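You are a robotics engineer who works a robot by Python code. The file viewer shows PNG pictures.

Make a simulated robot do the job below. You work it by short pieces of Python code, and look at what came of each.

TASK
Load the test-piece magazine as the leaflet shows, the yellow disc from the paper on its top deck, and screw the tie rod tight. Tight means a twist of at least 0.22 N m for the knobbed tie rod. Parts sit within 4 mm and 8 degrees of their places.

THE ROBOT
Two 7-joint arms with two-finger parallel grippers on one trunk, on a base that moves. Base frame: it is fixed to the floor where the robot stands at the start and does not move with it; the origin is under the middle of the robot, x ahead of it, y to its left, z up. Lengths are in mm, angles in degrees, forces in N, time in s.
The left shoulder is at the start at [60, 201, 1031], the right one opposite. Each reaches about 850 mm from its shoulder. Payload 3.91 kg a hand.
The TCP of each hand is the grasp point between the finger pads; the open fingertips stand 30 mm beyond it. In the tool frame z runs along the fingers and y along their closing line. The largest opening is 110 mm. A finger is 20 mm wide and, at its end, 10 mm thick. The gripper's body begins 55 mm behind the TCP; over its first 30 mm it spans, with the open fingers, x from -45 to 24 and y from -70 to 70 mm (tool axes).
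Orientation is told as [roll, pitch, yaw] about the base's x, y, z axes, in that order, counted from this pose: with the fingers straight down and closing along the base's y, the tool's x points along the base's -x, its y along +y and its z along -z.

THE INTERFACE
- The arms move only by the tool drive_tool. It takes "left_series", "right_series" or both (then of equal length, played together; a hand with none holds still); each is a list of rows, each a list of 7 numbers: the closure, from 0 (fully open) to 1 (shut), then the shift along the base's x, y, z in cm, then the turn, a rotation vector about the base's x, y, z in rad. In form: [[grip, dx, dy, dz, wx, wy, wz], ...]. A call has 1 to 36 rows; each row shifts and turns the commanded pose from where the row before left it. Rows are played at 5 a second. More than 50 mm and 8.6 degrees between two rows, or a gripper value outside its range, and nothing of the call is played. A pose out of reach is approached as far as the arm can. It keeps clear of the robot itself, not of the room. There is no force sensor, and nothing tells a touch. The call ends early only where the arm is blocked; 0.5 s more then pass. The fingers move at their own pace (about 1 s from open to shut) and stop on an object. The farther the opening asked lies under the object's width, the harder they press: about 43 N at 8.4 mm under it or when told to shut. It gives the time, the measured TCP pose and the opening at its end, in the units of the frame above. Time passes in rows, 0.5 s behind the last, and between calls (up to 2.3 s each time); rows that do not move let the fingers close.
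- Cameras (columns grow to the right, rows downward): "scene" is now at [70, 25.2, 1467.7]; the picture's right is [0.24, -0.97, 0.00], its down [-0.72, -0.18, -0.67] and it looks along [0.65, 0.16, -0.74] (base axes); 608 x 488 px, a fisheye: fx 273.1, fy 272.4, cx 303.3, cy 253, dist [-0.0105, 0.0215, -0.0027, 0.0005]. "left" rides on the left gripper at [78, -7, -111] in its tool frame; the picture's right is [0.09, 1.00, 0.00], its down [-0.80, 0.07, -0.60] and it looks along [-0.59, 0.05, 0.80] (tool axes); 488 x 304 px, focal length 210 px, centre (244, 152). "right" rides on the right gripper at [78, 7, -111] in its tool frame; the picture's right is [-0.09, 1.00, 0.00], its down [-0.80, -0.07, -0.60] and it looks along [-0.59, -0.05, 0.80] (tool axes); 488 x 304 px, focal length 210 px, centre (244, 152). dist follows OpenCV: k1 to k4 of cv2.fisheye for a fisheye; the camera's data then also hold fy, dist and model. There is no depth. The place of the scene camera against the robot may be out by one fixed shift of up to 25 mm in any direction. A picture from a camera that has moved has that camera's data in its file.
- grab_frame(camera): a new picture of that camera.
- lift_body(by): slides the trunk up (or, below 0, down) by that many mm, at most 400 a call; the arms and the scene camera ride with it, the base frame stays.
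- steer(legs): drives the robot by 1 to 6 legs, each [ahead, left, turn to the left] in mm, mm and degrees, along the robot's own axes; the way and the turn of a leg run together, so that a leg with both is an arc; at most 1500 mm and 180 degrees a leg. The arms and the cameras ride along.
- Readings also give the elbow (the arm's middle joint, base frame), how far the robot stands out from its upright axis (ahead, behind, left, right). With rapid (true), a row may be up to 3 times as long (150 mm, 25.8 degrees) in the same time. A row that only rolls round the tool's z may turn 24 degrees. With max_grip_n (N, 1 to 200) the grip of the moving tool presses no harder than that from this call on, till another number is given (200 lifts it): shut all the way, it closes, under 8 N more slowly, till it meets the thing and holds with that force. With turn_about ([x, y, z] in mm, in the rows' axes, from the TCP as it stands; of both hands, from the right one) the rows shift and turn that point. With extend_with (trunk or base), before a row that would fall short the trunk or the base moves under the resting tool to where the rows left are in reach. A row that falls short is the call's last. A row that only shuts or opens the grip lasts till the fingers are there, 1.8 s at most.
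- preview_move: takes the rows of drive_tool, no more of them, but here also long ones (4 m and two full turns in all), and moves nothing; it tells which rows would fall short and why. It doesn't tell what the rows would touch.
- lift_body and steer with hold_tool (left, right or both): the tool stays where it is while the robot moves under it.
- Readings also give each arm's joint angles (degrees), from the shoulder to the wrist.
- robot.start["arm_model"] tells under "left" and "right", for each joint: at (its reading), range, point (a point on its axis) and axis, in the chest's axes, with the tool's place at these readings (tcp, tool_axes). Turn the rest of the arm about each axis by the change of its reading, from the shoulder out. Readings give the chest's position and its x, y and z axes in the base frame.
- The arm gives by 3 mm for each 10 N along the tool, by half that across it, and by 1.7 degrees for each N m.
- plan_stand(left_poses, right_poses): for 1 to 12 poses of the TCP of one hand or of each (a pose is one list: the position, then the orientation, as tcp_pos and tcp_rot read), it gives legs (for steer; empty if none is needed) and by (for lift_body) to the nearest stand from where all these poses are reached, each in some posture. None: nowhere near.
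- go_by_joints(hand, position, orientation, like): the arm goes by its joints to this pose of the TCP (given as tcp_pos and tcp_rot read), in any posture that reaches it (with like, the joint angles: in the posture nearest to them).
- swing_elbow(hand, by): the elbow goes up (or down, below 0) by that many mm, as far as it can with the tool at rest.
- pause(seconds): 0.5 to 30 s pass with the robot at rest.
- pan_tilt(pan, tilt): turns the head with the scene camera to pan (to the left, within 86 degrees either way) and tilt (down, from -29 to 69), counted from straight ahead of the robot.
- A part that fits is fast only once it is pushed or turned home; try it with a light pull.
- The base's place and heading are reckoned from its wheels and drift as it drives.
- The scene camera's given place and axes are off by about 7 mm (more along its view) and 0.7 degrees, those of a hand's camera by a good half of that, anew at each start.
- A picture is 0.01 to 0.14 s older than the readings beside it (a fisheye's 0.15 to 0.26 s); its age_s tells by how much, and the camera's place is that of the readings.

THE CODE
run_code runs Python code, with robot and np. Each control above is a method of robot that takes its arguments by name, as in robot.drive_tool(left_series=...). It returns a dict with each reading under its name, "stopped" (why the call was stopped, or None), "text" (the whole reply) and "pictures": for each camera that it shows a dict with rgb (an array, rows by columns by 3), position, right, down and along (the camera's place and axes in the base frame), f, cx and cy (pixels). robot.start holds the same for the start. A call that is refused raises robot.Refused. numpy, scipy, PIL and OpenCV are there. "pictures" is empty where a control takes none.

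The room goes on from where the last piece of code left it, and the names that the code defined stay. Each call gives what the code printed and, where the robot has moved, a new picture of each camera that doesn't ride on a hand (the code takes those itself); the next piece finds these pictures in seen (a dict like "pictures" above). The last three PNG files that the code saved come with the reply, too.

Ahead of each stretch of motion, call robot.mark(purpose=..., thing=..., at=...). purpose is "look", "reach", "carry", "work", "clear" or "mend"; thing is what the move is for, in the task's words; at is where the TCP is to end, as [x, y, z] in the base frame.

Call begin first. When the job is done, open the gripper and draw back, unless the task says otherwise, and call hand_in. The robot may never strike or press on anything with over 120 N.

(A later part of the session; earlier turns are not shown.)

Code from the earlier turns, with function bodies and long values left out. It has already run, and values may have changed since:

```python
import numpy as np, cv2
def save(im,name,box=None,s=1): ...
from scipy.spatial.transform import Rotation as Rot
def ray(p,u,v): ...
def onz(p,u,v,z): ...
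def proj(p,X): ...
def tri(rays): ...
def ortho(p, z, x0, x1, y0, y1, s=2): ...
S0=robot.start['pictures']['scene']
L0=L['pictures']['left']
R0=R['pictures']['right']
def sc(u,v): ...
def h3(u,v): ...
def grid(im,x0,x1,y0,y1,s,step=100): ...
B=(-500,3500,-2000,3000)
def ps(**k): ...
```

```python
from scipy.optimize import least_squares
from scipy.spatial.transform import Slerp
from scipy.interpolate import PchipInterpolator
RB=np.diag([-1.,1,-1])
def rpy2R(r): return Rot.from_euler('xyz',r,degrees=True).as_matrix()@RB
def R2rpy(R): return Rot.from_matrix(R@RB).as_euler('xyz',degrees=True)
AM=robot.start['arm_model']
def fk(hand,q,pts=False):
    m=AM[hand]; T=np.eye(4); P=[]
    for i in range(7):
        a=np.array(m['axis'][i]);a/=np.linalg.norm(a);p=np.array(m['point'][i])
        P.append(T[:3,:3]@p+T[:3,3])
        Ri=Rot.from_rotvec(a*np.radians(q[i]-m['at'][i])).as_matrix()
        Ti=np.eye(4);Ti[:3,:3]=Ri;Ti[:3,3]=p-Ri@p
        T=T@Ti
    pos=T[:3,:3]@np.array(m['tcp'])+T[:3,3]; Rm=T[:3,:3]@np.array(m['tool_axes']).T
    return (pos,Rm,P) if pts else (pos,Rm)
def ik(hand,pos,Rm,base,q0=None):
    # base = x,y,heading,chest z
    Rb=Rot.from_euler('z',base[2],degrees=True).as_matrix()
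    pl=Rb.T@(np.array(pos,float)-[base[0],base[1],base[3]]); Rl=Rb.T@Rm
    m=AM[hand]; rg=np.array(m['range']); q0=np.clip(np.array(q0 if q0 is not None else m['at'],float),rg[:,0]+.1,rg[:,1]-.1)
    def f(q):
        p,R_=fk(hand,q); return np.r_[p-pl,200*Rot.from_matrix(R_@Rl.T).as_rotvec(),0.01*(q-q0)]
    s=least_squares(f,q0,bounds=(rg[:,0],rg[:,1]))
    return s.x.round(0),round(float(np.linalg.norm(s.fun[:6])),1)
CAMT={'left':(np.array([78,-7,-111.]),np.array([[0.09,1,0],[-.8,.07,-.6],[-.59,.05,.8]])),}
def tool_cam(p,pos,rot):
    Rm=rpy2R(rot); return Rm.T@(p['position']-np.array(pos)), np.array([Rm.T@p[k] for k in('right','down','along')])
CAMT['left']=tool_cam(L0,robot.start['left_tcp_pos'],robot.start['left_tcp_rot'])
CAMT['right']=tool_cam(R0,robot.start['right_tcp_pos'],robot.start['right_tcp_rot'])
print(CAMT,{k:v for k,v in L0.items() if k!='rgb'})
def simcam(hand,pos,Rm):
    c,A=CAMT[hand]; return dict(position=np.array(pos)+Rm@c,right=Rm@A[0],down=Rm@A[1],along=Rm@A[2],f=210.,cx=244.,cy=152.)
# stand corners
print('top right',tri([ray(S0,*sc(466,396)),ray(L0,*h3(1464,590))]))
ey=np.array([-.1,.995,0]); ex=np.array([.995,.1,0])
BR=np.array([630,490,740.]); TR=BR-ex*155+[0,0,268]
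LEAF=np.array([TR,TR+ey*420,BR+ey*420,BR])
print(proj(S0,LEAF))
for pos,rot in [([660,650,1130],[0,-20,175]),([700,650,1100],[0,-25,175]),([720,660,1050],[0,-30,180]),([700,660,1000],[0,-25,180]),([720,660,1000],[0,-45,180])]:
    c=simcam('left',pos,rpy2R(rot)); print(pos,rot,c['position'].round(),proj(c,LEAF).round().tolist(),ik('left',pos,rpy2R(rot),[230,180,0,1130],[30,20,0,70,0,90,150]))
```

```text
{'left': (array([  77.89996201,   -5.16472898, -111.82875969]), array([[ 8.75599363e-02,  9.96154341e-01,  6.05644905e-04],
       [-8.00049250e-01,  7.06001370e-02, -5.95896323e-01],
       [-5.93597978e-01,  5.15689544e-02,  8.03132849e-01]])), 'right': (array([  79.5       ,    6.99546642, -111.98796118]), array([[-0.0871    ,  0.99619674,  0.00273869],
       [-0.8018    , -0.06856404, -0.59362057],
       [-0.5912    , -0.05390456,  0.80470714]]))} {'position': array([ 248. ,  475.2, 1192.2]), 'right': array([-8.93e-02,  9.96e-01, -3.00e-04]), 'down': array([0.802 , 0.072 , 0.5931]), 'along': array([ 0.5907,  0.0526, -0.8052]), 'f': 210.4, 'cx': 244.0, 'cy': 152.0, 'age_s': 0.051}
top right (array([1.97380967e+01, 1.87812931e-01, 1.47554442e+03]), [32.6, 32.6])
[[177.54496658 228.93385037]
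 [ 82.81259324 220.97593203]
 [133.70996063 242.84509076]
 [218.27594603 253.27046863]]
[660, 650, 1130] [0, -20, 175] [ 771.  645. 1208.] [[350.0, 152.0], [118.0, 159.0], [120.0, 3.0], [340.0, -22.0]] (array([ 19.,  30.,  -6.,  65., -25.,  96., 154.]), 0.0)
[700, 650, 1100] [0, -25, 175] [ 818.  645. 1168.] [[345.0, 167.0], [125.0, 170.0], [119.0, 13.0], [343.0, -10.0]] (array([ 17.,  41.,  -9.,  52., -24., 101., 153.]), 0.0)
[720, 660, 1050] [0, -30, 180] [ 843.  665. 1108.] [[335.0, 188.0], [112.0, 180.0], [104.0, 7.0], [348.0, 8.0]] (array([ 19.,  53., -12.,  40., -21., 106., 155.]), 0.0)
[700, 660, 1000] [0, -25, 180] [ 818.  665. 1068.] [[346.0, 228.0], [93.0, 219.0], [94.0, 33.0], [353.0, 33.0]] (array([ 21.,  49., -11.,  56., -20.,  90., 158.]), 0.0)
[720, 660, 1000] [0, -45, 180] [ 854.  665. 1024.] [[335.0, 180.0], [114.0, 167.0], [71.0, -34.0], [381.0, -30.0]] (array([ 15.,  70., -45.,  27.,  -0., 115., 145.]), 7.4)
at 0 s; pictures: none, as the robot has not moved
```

```python
ST=dict(robot.start)
GR={'left':0.0,'right':0.0}
def upd(r):
    for k,v in r.items():
        if k not in('pictures','text'): ST[k]=v
    return r
def pose(h): return np.array(ST[h+'_tcp_pos'],float),rpy2R(ST[h+'_tcp_rot'])
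def base(): b=ST['robot x, y, heading']; return [b[0],b[1],b[2],ST['chest position'][2]]
def brief(r,hs=('left','right')):
    s='t=%s stopped=%s base=%s chestz=%s'%(r.get('time'),r.get('stopped'),r.get('robot x, y, heading'),r.get('chest position',[0,0,0])[2])
    for h in hs: s+='\n %s %s %s gap %s q %s elbow %s'%(h,r.get(h+'_tcp_pos'),r.get(h+'_tcp_rot'),r.get(h+'_finger_gap'),r.get(h+'_joint angles'),r.get(h+'_elbow'))
    print(s)
def gap2g(mm): return float(np.clip(1-mm/110.,0,1))
def mkrows(h,wps,vmax=42,wmax=8.2,start=None,g0=None,acc=2.5,vend=None):
    # wps: list of (pos, R or rpy or None, grip or None); flowing path through them
    p0,R0_=start if start is not None else pose(h)
    P=[p0];Rs=[R0_];G=[GR[h] if g0 is None else g0]
    for w in wps:
        P.append(np.array(w[0],float))
        r=w[1] if len(w)>1 else None
        Rs.append(Rs[-1] if r is None else (np.array(r) if np.ndim(r)==2 else rpy2R(r)))
        G.append(G[-1] if len(w)<3 or w[2] is None else w[2])
    P=np.array(P)
    ang=[np.degrees(Rot.from_matrix(Rs[i+1]@Rs[i].T).magnitude()) for i in range(len(P)-1)]
    seg=np.maximum(np.maximum(np.linalg.norm(np.diff(P,axis=0),axis=1)/vmax,np.array(ang)/wmax),1e-3)
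    s=np.r_[0,np.cumsum(seg)]
    fp=PchipInterpolator(s,P) if len(P)>2 else (lambda t:P[0]+np.outer(np.atleast_1d(t)/s[-1],P[1]-P[0]))
    fr=Slerp(s,Rot.from_matrix(np.array(Rs)))
    t=np.linspace(0,s[-1],600); pp=fp(t); rr=fr(t)
    d=np.maximum(np.linalg.norm(np.diff(pp,axis=0),axis=1)/vmax,np.degrees((rr[1:]*rr[:-1].inv()).magnitude())/wmax)+1e-9
    u=np.r_[0,np.cumsum(d)]; U=u[-1]
    n=max(1,int(np.ceil(U)))
    while True:
        k=np.arange(n)+.5; v=np.minimum(1,np.minimum((k+.3)/acc,(n-k+.1)/(vend or acc)))
        if v.sum()>=U: break
        n+=1
    uu=np.r_[0,np.cumsum(v)]/v.sum()*U
    tt=np.clip(np.interp(uu,u,t),0,s[-1]); pp=fp(tt); rr=fr(tt); gg=np.interp(tt,s,G)
    return [[float(gg[i+1])]+list(map(float,(pp[i+1]-pp[i])/10))+list(map(float,(rr[i+1]*rr[i].inv()).as_rotvec())) for i in range(n)]
def play(h,rows,quiet=False,**k):
    r=None
    for i in range(0,len(rows),36):
        r=upd(robot.drive_tool(**{h+'_series':rows[i:i+36]},**k)); GR[h]=rows[i:i+36][-1][0]
        if r['stopped']: print(r['text']); break
    if not quiet: brief(r,(h,))
    return r
def prev(h,rows):
    r=robot.preview_move(**{h+'_series':rows[:36]}); print(len(rows),'rows;',r['text']); return r
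PICS={}
def grab(cam,name=None):
    p=robot.grab_frame(camera=cam)['pictures'][cam]
    if name: PICS[name]=p
    return p
PICS.update(S0=S0,L0=L0,R0=R0)
robot.mark(purpose='look',thing='leaflet',at=[700,650,1100])
r=upd(robot.lift_body(by=100)); brief(r)
r=upd(robot.steer(legs=[[225,170,0]])); print(r['text'])
S1=grab('scene','S1'); save(S1['rgb'],'a.png',None,2.5)
L1=grab('left','L1'); save(L1['rgb'],'l.png',None,3)
R1=grab('right','R1'); save(R1['rgb'],'r.png',None,3)
```

```text
t=1.8 stopped=None base=[4.7, -1.1, 0.3] chestz=1129.2
 left [326.5, 481.3, 1180.4] [-0.1, 0.2, 0.1] gap 110.1 q [33.5, 0.8, 0.1, 89.5, -17.0, 78.9, -31.7] elbow [65.0, 320.0, 1448.7]
 right [408.9, -174.7, 1172.5] [0.0, 0.0, 0.0] gap 110.0 q [-12.2, 12.2, 6.2, 97.5, -20.8, 77.8, 24.1] elbow [129.2, -302.2, 1443.4]
time: 4.1
left_tcp_pos: [554.4, 649.6, 1180.4]
left_tcp_rot: [-0.1, 0.2, 0.2]
left_finger_gap: 110.1
left_joint angles: [33.5, 0.8, 0.1, 89.4, -17.0, 78.9, -31.7]
left_elbow: [291.3, 486.5, 1445.8]
right_tcp_pos: [637.7, -6.1, 1174.2]
right_tcp_rot: [0.0, 0.1, 0.1]
right_finger_gap: 110.0
right_joint angles: [-12.2, 12.3, 6.2, 97.5, -20.8, 77.8, 24.1]
right_elbow: [360.8, -131.6, 1444.7]
trunk travel left (down, up): [-574.0, 16.0]
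robot x, y, heading: [229.8, 164.1, 0.2]
stands out: [460.0, 287.0, 551.0, 370.0]
chest position: [229.5, 168.0, 1129.1]
chest axes: [[1.0, 0.0018, -0.0015], [-0.0018, 1.0, -0.0007], [0.0015, 0.0007, 1.0]]
head pan, tilt: [14.0, 47.8]
at 4 s; pictures: scene, a.png, l.png, r.png
```

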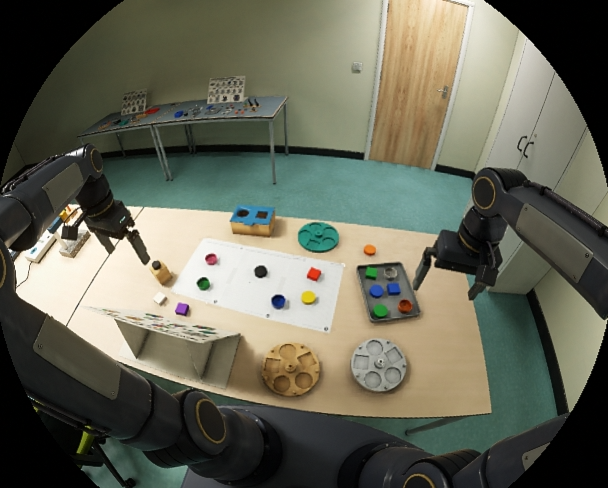

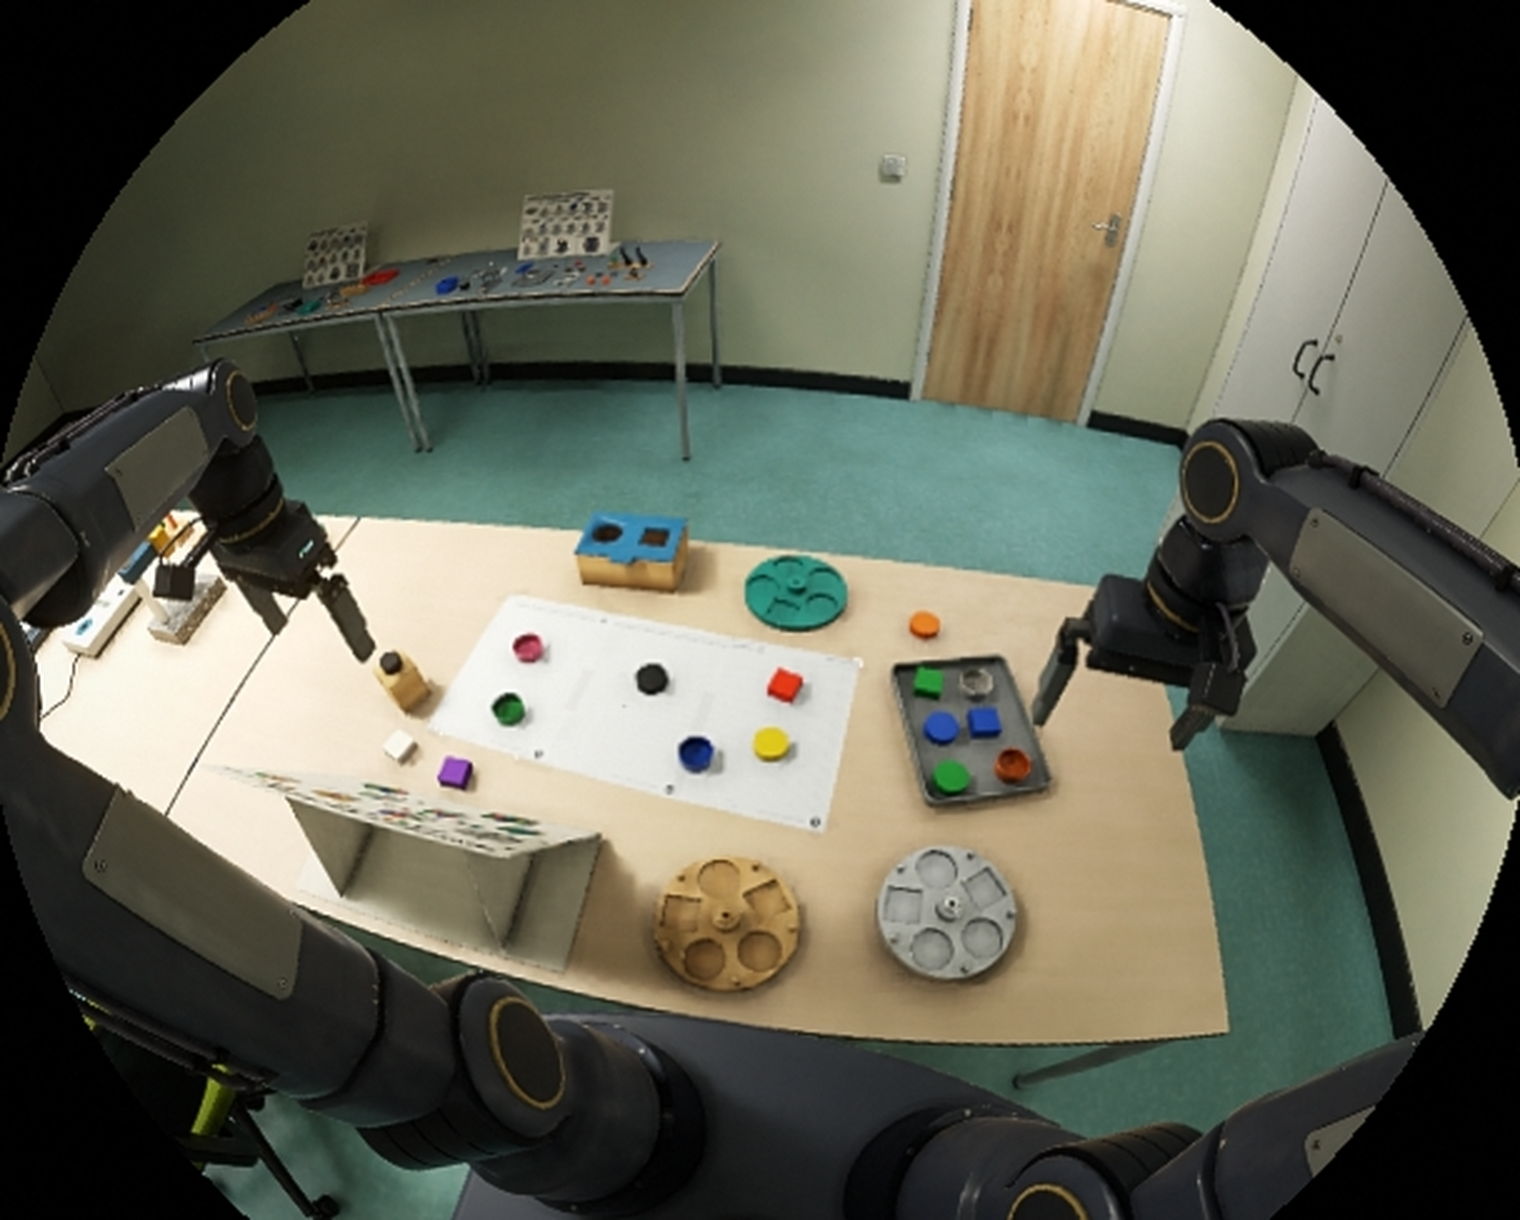

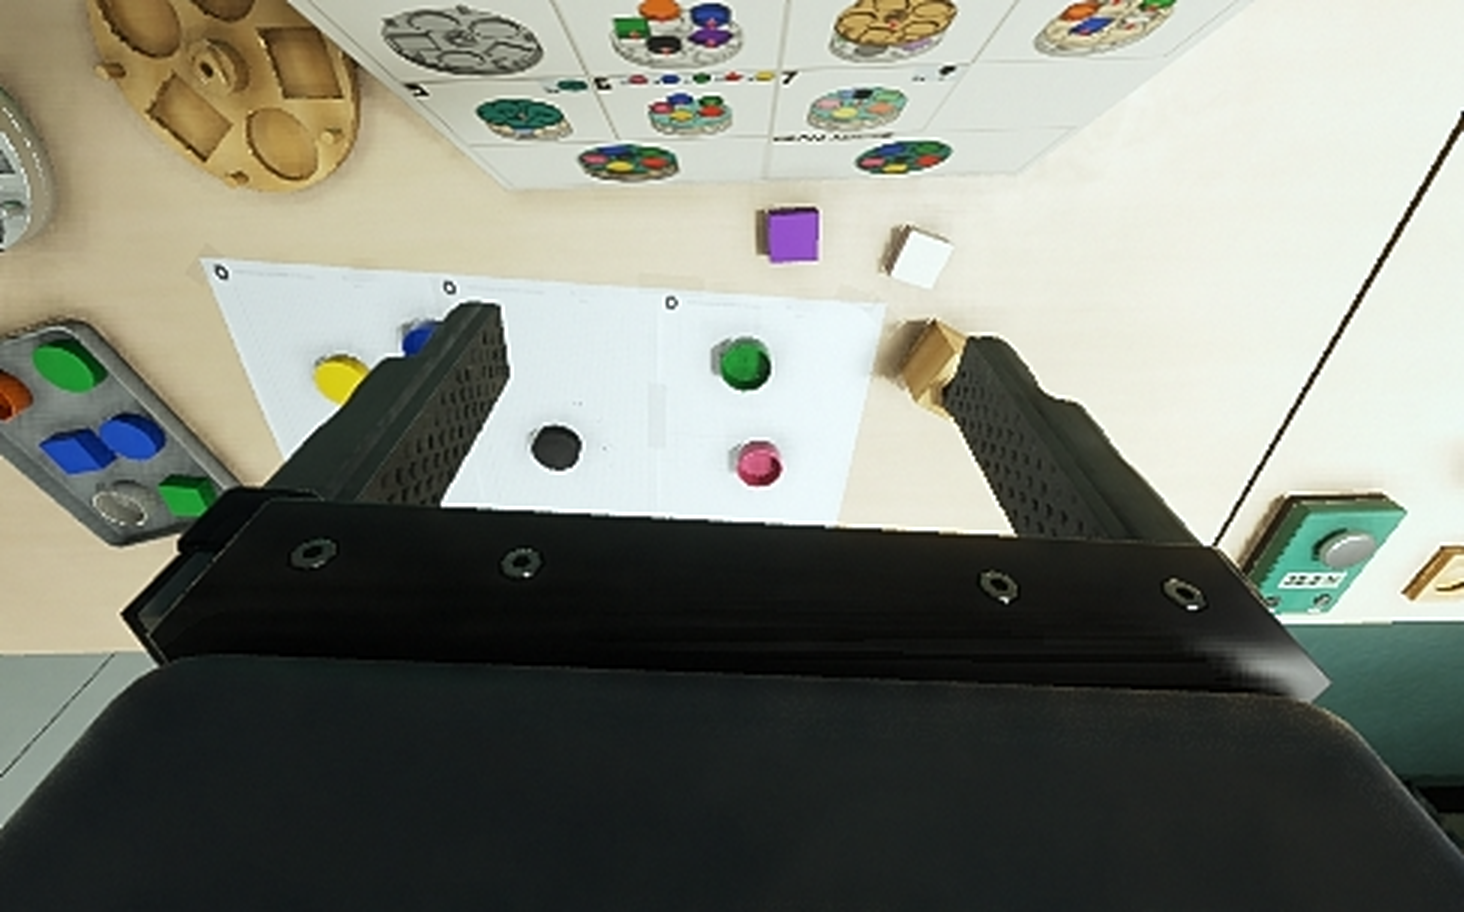

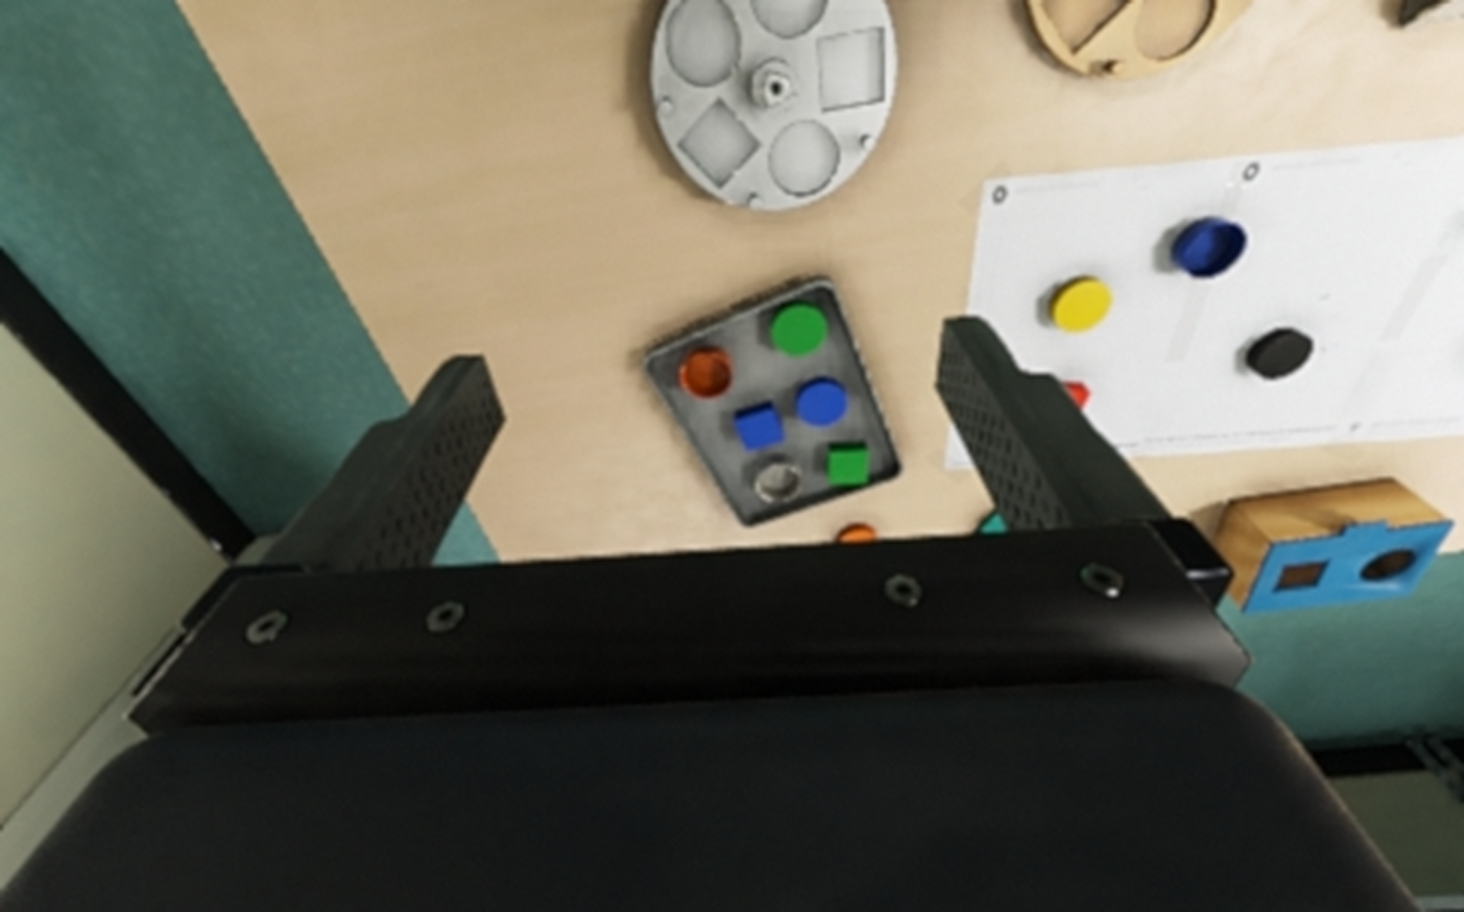

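```python
def s25(u,v): return ((u+.5)/2.5-.5,(v+.5)/2.5-.5)
def s5(u,v): return ((u+.5)/5-.5,40+(v+.5)/5-.5)
print('TR',tri([ray(S0,*s5(875,940)),ray(S1,*s25(505,858))]))
print('BR',tri([ray(S0,*s5(1078,1063)),ray(S1,*s25(601,834)),ray(L1,*h3(510,190))]))
print('marks',tri([ray(L1,*h3(222,272)),ray(R1,*h3(1000,194))]),tri([ray(L1,*h3(449,288)),ray(R1,*h3(1251,171))]))
print('marks0',tri([ray(L1,*h3(222,272)),ray(R0,*h3(1189,473))]),tri([ray(L1,*h3(449,288)),ray(R0,*h3(1424,458))]))
print('marksR',tri([ray(R1,*h3(1000,194)),ray(R0,*h3(1189,473))]),tri([ray(R1,*h3(1251,171)),ray(R0,*h3(1424,458))]))
print('marksS',tri([ray(S1,*s25(815,821)),ray(S0,*sc(934,472))]),tri([ray(S1,*s25(669,789)),ray(S0,*sc(728,434))]))
for z in (735,745):
    print(z,onz(L1,*h3(510,190),z),onz(L1,*h3(1022,173),z),onz(S1,*s25(601,834),z),onz(S0,*s5(1078,1063),z))
print('TL', onz(S1,*s25(200,765),1000), onz(S1,*s25(505,858),1000))
B=(350,1350,-150,1150)
save(grid(ortho(S1,745,*B,s=1.1),*B,1.1),'a.png')
save(grid(ortho(L1,745,*B,s=1.1),*B,1.1),'l.png')
save(grid(ortho(R1,745,*B,s=1.1),*B,1.1),'r.png')
```

```text
TR (array([ 456.34722517,  460.8206295 , 1033.3724495 ]), [0.6, 0.6])
BR (array([610.37598811, 482.41812798, 770.58549296]), [2.7, 3.3, 5.0])
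marks (array([714.72512055, 206.39821477, 740.47087658]), [2.2, 2.2]) (array([713.83776931, 405.13504198, 738.22577513]), [1.2, 1.2])
marks0 (array([714.44094077, 207.10863924, 739.30743398]), [3.0, 3.0]) (array([712.93828414, 406.266136  , 739.46746367]), [1.5, 1.5])
marksR (array([712.99834389, 207.77630557, 736.92660234]), [0.7, 0.7]) (array([711.82393489, 405.1101254 , 738.99288902]), [1.1, 1.1])
marksS (array([697.87571362, 218.99398582, 769.30901305]), [0.4, 0.4]) (array([694.5941882 , 415.10095259, 773.67322964]), [0.7, 0.7])
735 [625.0270561 469.7502068 735.       ] [573.89806828 892.11033584 735.        ] [620.80945361 493.8587026  735.        ] [635.85684856 507.6680568  735.        ]
745 [622.33936251 472.88080145 745.        ] [572.12633649 887.67446454 745.        ] [616.93949747 490.24919096 745.        ] [628.13394903 501.08326007 745.        ]
TL [ 423.6708073   917.33076107 1000.        ] [ 466.54995218  477.02632875 1000.        ]
at 4 s; pictures: a.png, l.png, r.png
```

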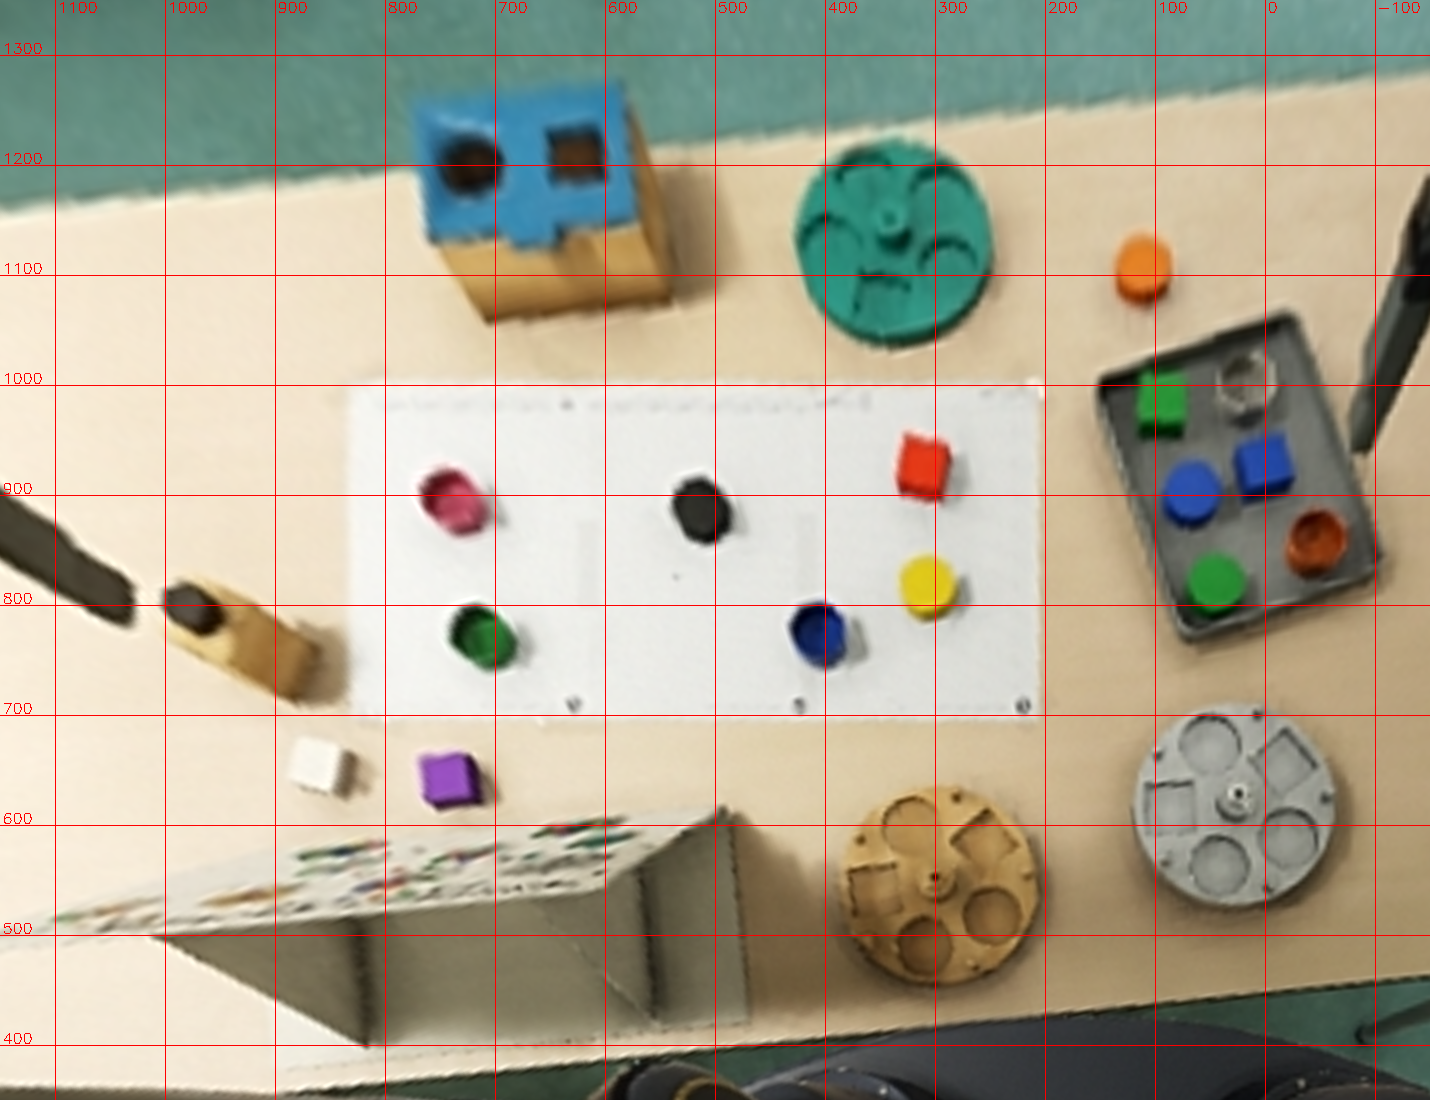

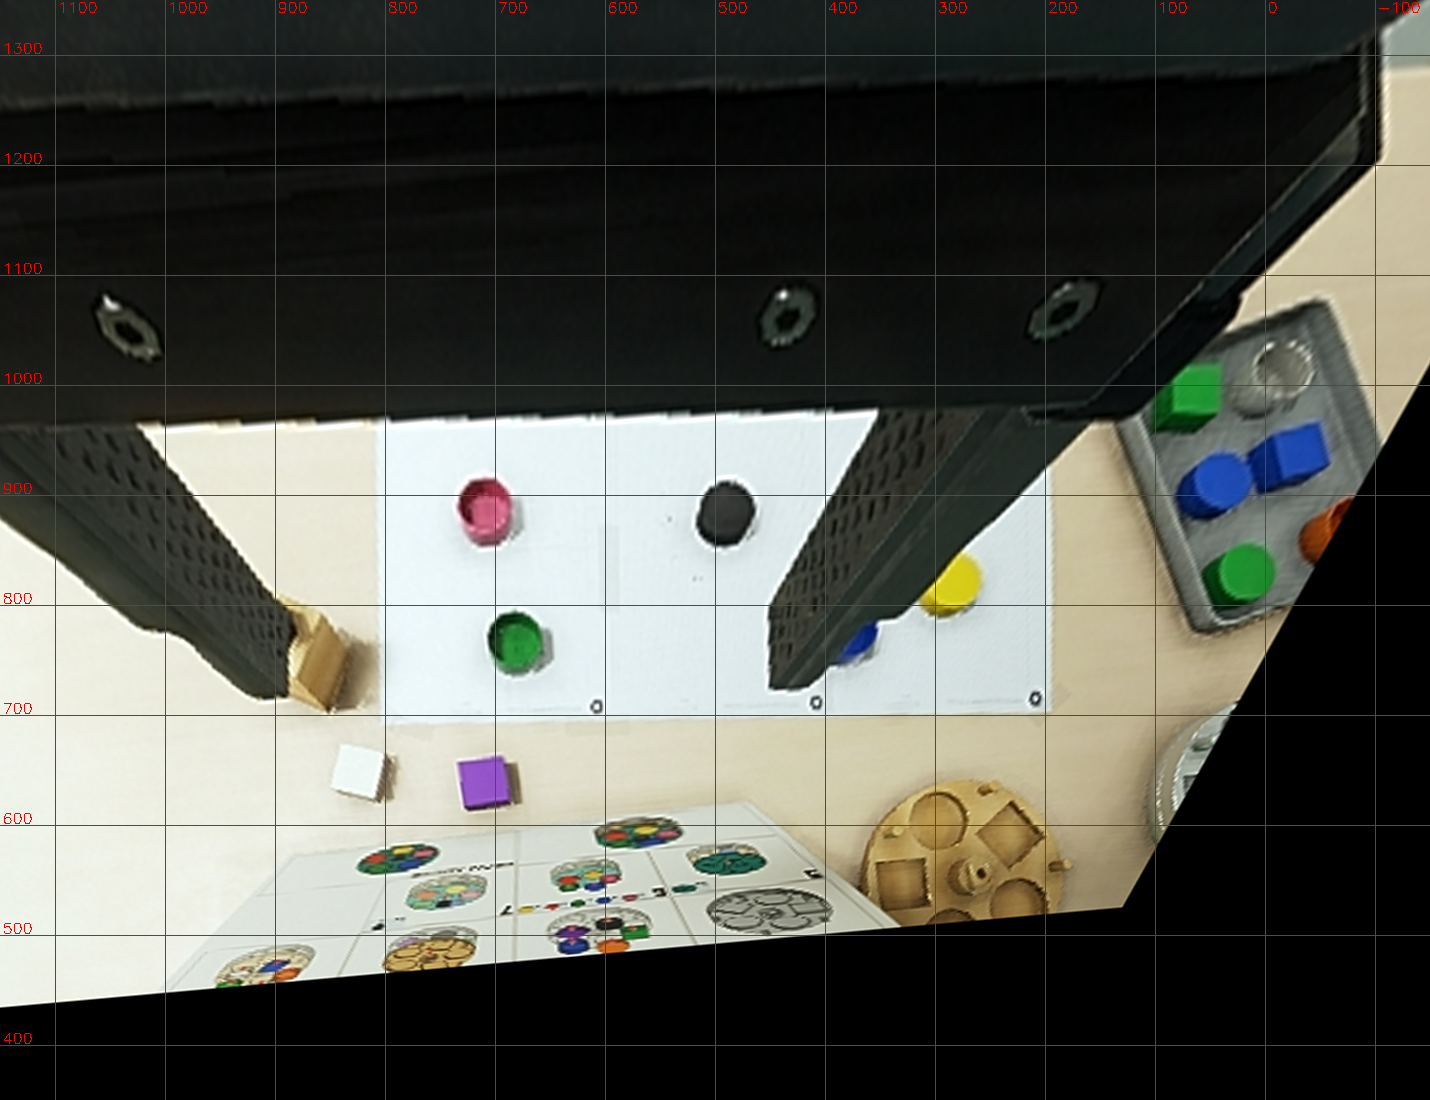

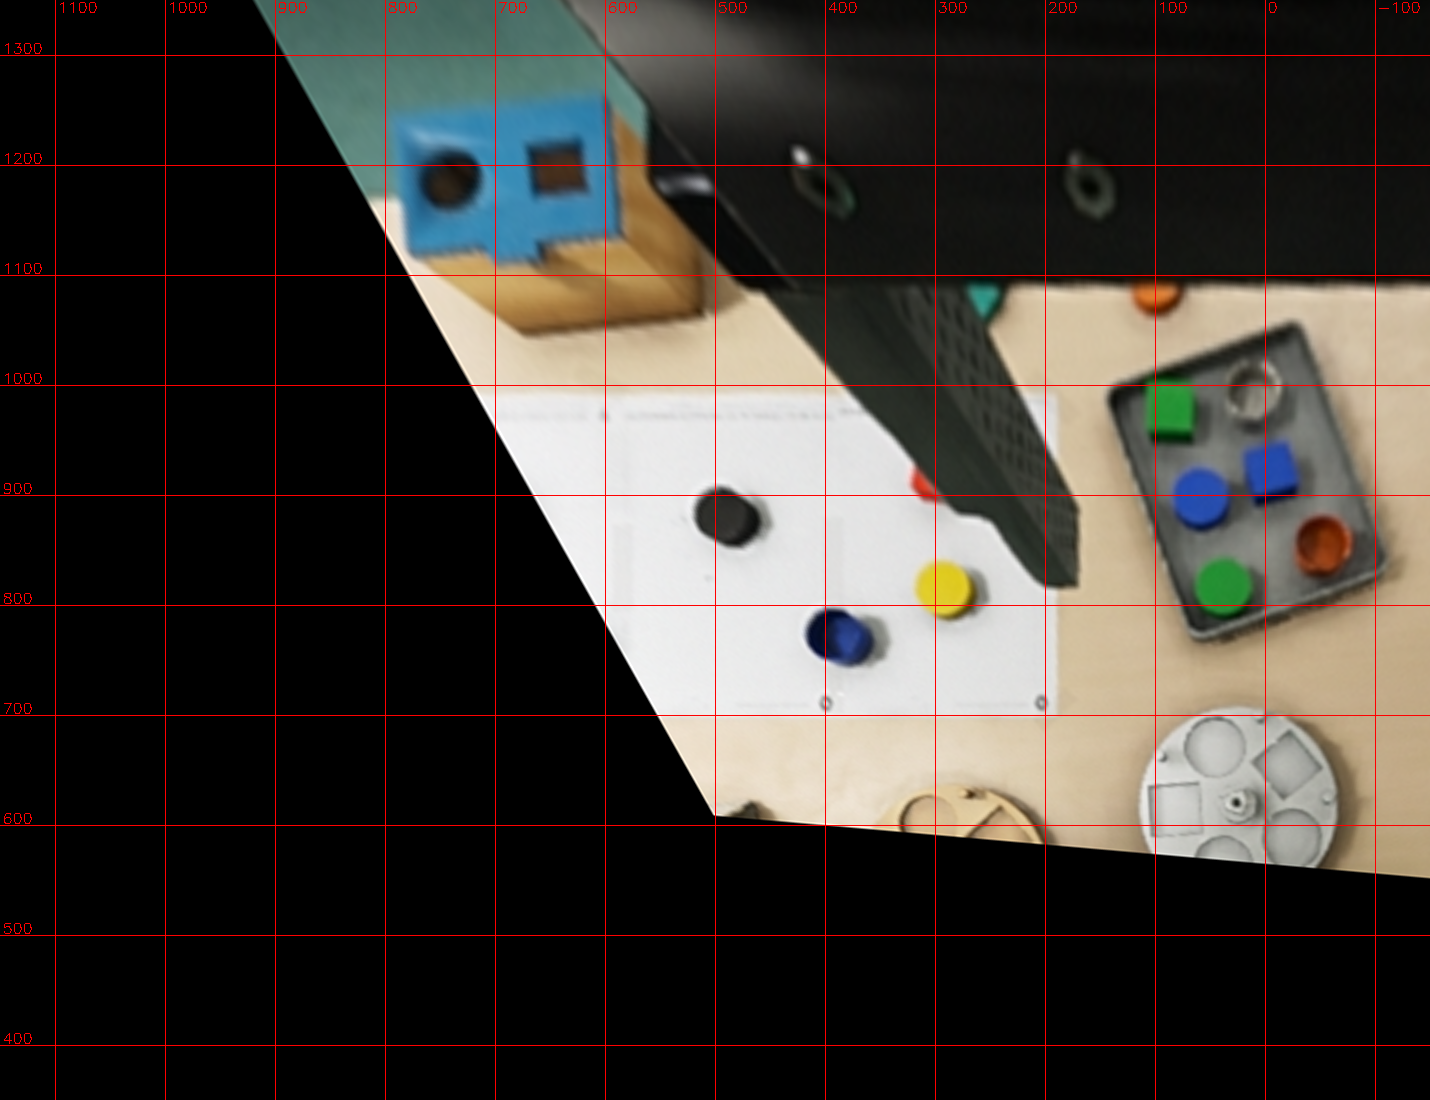

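```python
BR=np.array([623,471,740.]); BL=np.array([573,890,740.]); ey=(BL-BR)/np.linalg.norm(BL-BR); ex=np.array([ey[1],-ey[0],0])
eu=-ex*0.5+np.array([0,0,.866]); TR=BR+eu*300; LEAF=np.array([TR,TR+ey*422,BL,BR]); nrm=np.cross(ey,eu)
def leafview(p,s=3.4,BR=BR,ey=ey,eu=eu):
    a=np.arange(-10,432,1/s); b=np.arange(310,-10,-1/s); A,Bb=np.meshgrid(a,b)
    P=BR+A.reshape(-1,1)*ey+Bb.reshape(-1,1)*eu
    uv=proj(p,P).reshape(A.shape+(2,)).astype(np.float32)
    return cv2.remap(p['rgb'],uv[...,0],uv[...,1],cv2.INTER_LANCZOS4)
save(leafview(L1),'a.png')
ims=[]
for pos,rot in [([600,670,1040],[0,-28,182]),([625,670,1030],[0,-30,182])]:
    c=simcam('left',pos,rpy2R(rot)); c['rgb']=L0['rgb'].copy()
    print(pos,rot,c['position'].round(),(c['position']-BR)@nrm,(np.array(pos)+30*rpy2R(rot)[:,2]-BR)@nrm,ik('left',pos,rpy2R(rot),base(),[30,20,0,70,0,90,150]))
    ims.append(leafview(c,1.7))
save(np.hstack(ims),'b.png')
rows=mkrows('left',[([600,660,1150],[0,-10,91]),([625,670,1030],[0,-30,182])])
prev('left',rows);
```

```text
[600, 670, 1040] [0, -28, 182] [ 721.  679. 1102.] 286.7616613347205 125.24413963578016 (array([ 26.,  34., -10.,  74., -25.,  88., 156.]), 0.0)
[625, 670, 1030] [0, -30, 182] [ 748.  679. 1088.] 302.9323784691508 141.20510943087888 (array([ 25.,  39., -11.,  67., -24.,  91., 156.]), 0.0)
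25 rows; every row is in reach
at 4 s; pictures: scene, a.png, b.png
```

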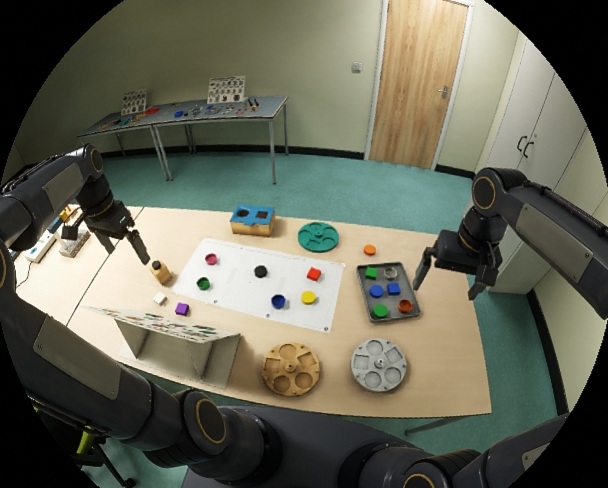

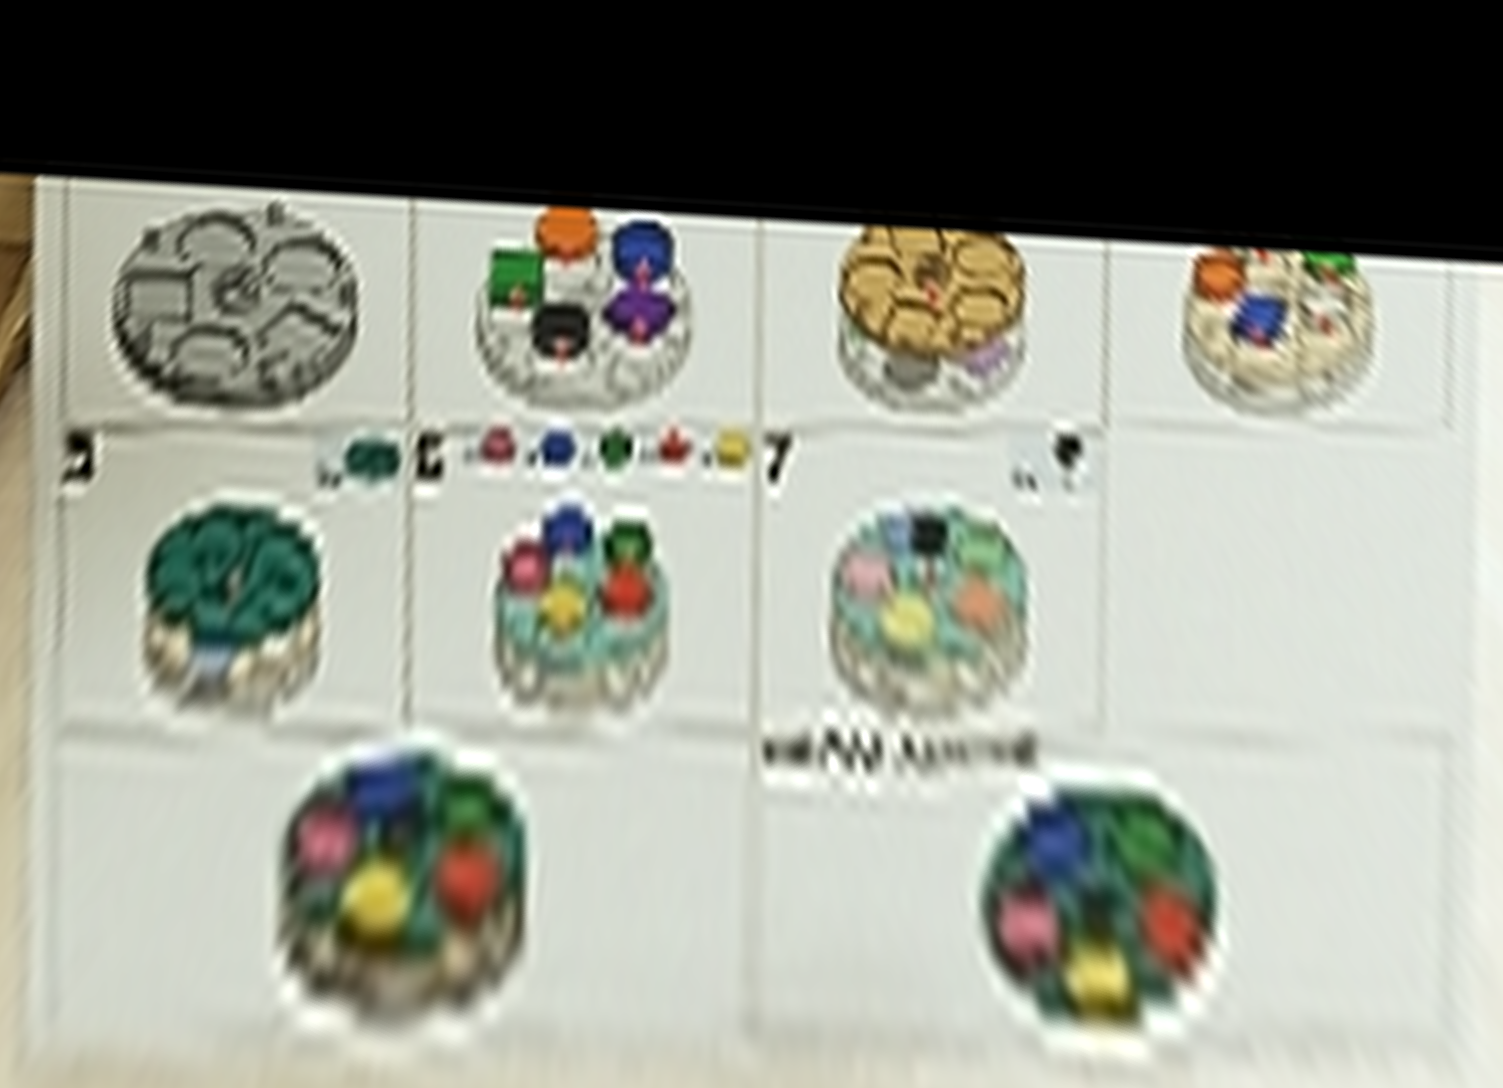

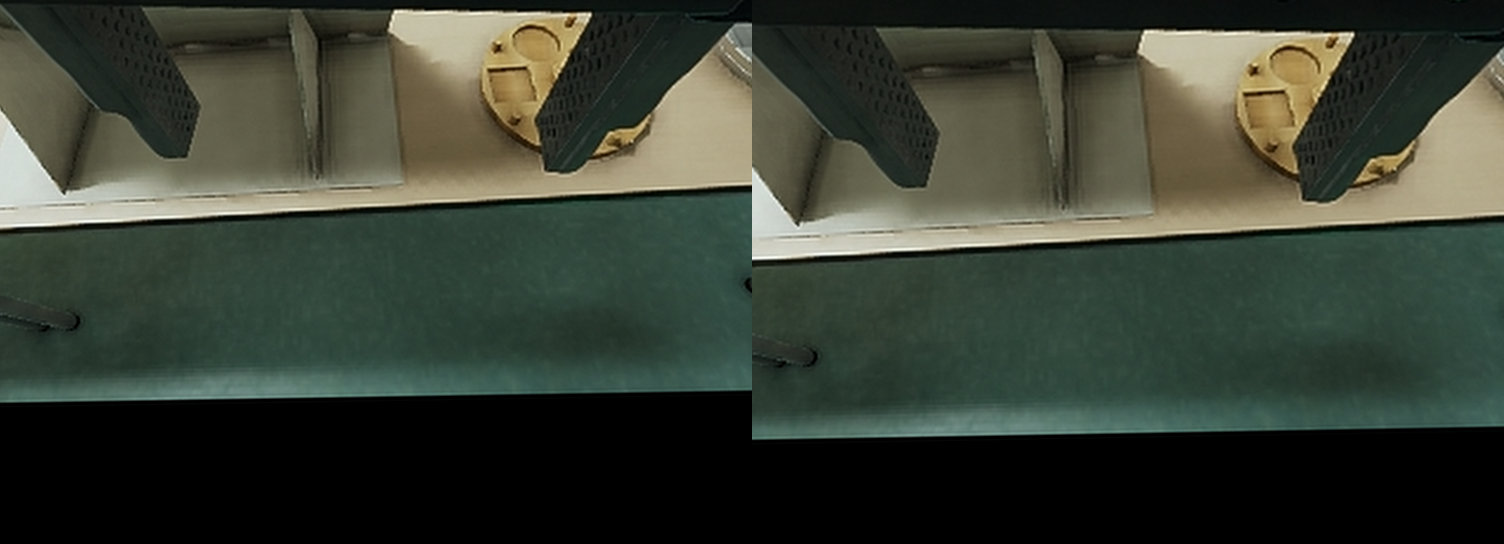

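```python
ims=[]
def campose(h,cam,rot):
    Rm=rpy2R(rot); return np.array(cam)-Rm@CAMT[h][0]
for cam,rot in [([690,690,1105],[0,-35,184]),([710,690,1100],[0,-34,184]),([700,690,1020],[0,-22,184]),([720,690,1020],[0,-25,184])]:
    pos=campose('left',cam,rot)
    c=simcam('left',pos,rpy2R(rot)); c['rgb']=L0['rgb'].copy()
    print(pos.round(),rot,(c['position']-BR)@nrm,(np.array(pos)+30*rpy2R(rot)[:,2]-BR)@nrm,ik('left',pos,rpy2R(rot),base(),[30,20,0,70,0,90,150]))
    ims.append(cv2.addWeighted(leafview(c,1.7),.6,leafview(L1,1.7),.4,0))
save(np.vstack([np.hstack(ims[:2]),np.hstack(ims[2:])]),'b.png')
```

```text
[ 563.  676. 1058.] [0, -35, 184] 262.5855462002205 101.05851744176282 (array([ 27.,  32., -11.,  75., -27.,  94., 156.]), 0.0)
[ 584.  676. 1051.] [0, -34, 184] 277.28352885552243 115.59366555497786 (array([ 26.,  35., -11.,  72., -26.,  94., 156.]), 0.0)
[587. 677. 945.] [0, -22, 184] 228.68453752787144 68.876319612584 (array([ 30.,  38., -12.,  82., -22.,  68., 157.]), 0.0)
[603. 677. 952.] [0, -25, 184] 245.8825201831734 84.94150431879719 (array([ 29.,  41., -12.,  76., -22.,  74., 158.]), 0.0)
at 4 s; pictures: b.png
```

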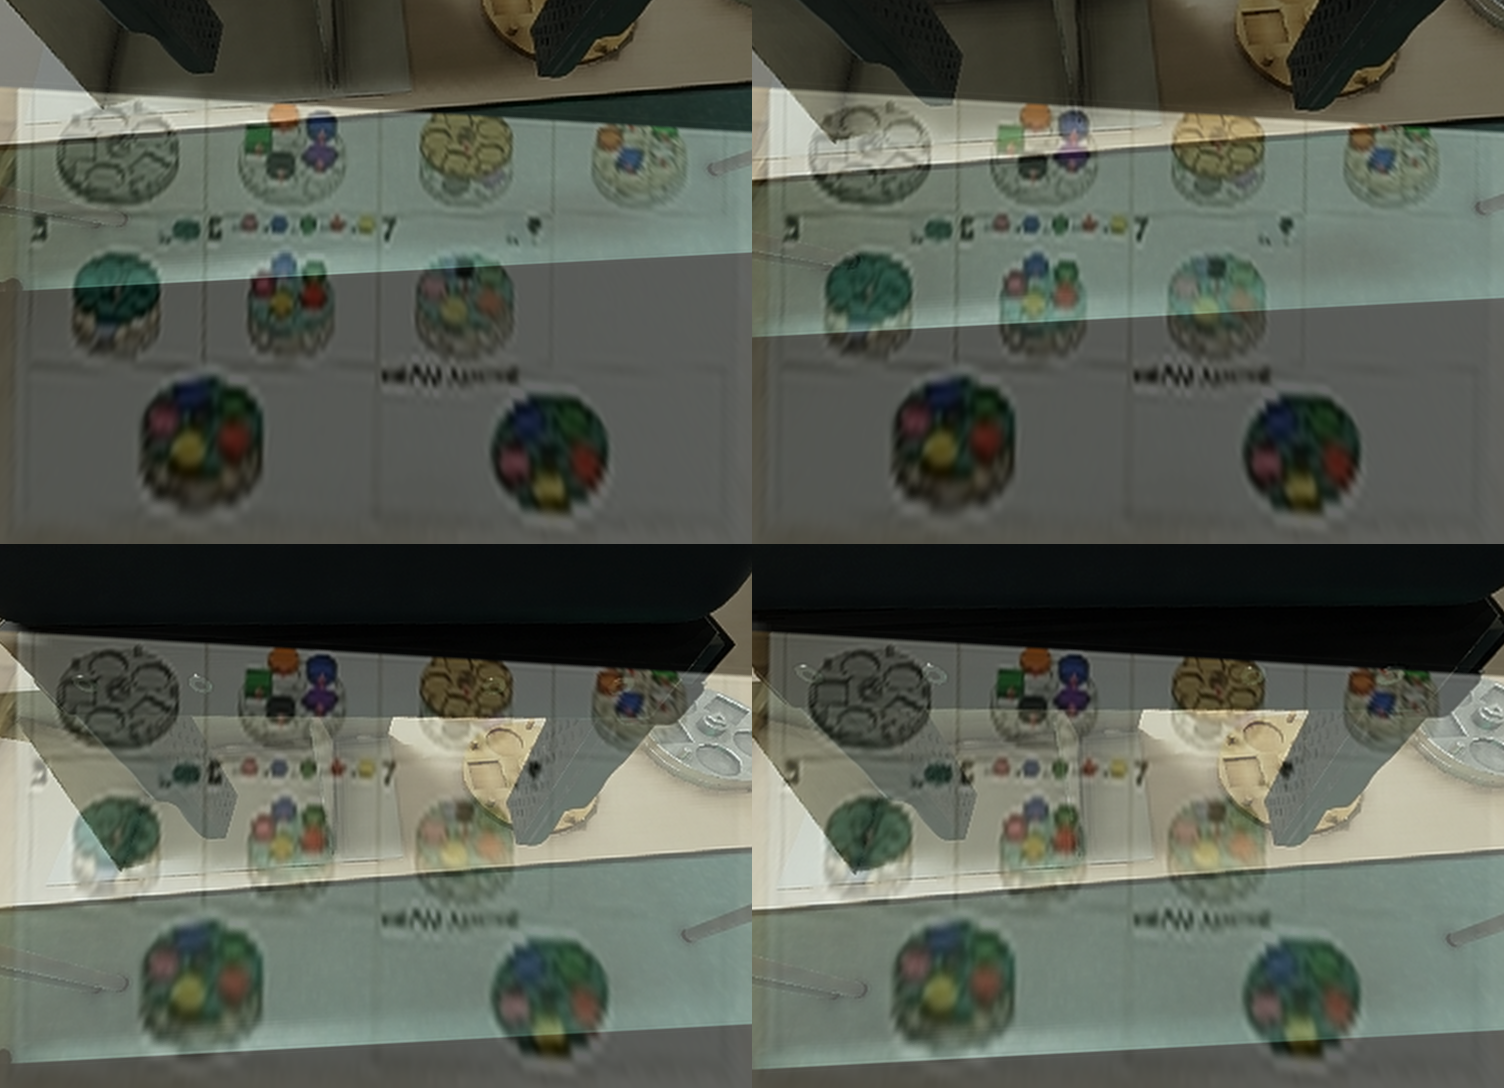

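```python
rot=[0,-35,184]; pos=campose('left',[674,690,1088],rot)
rows=mkrows('left',[([570,662,1140],[0,-12,92]),(pos,rot)])
robot.mark(purpose='look',thing='leaflet',at=pos.round().tolist())
prev('left',rows)
play('left',rows)
L2=grab('left','L2'); save(L2['rgb'],'l.png',None,3); save(leafview(L2),'a.png')
```

```text
25 rows; every row is in reach
t=10.1 stopped=None base=[229.7, 164.0, 0.2] chestz=1129.6
 left [545.6, 676.6, 1043.5] [0.4, -35.2, -176.3] gap 110.1 q [27.4, 30.1, -12.2, 80.9, -27.2, 89.6, 156.1] elbow [438.2, 542.9, 1378.2]
at 10 s; pictures: scene, l.png, a.png
```

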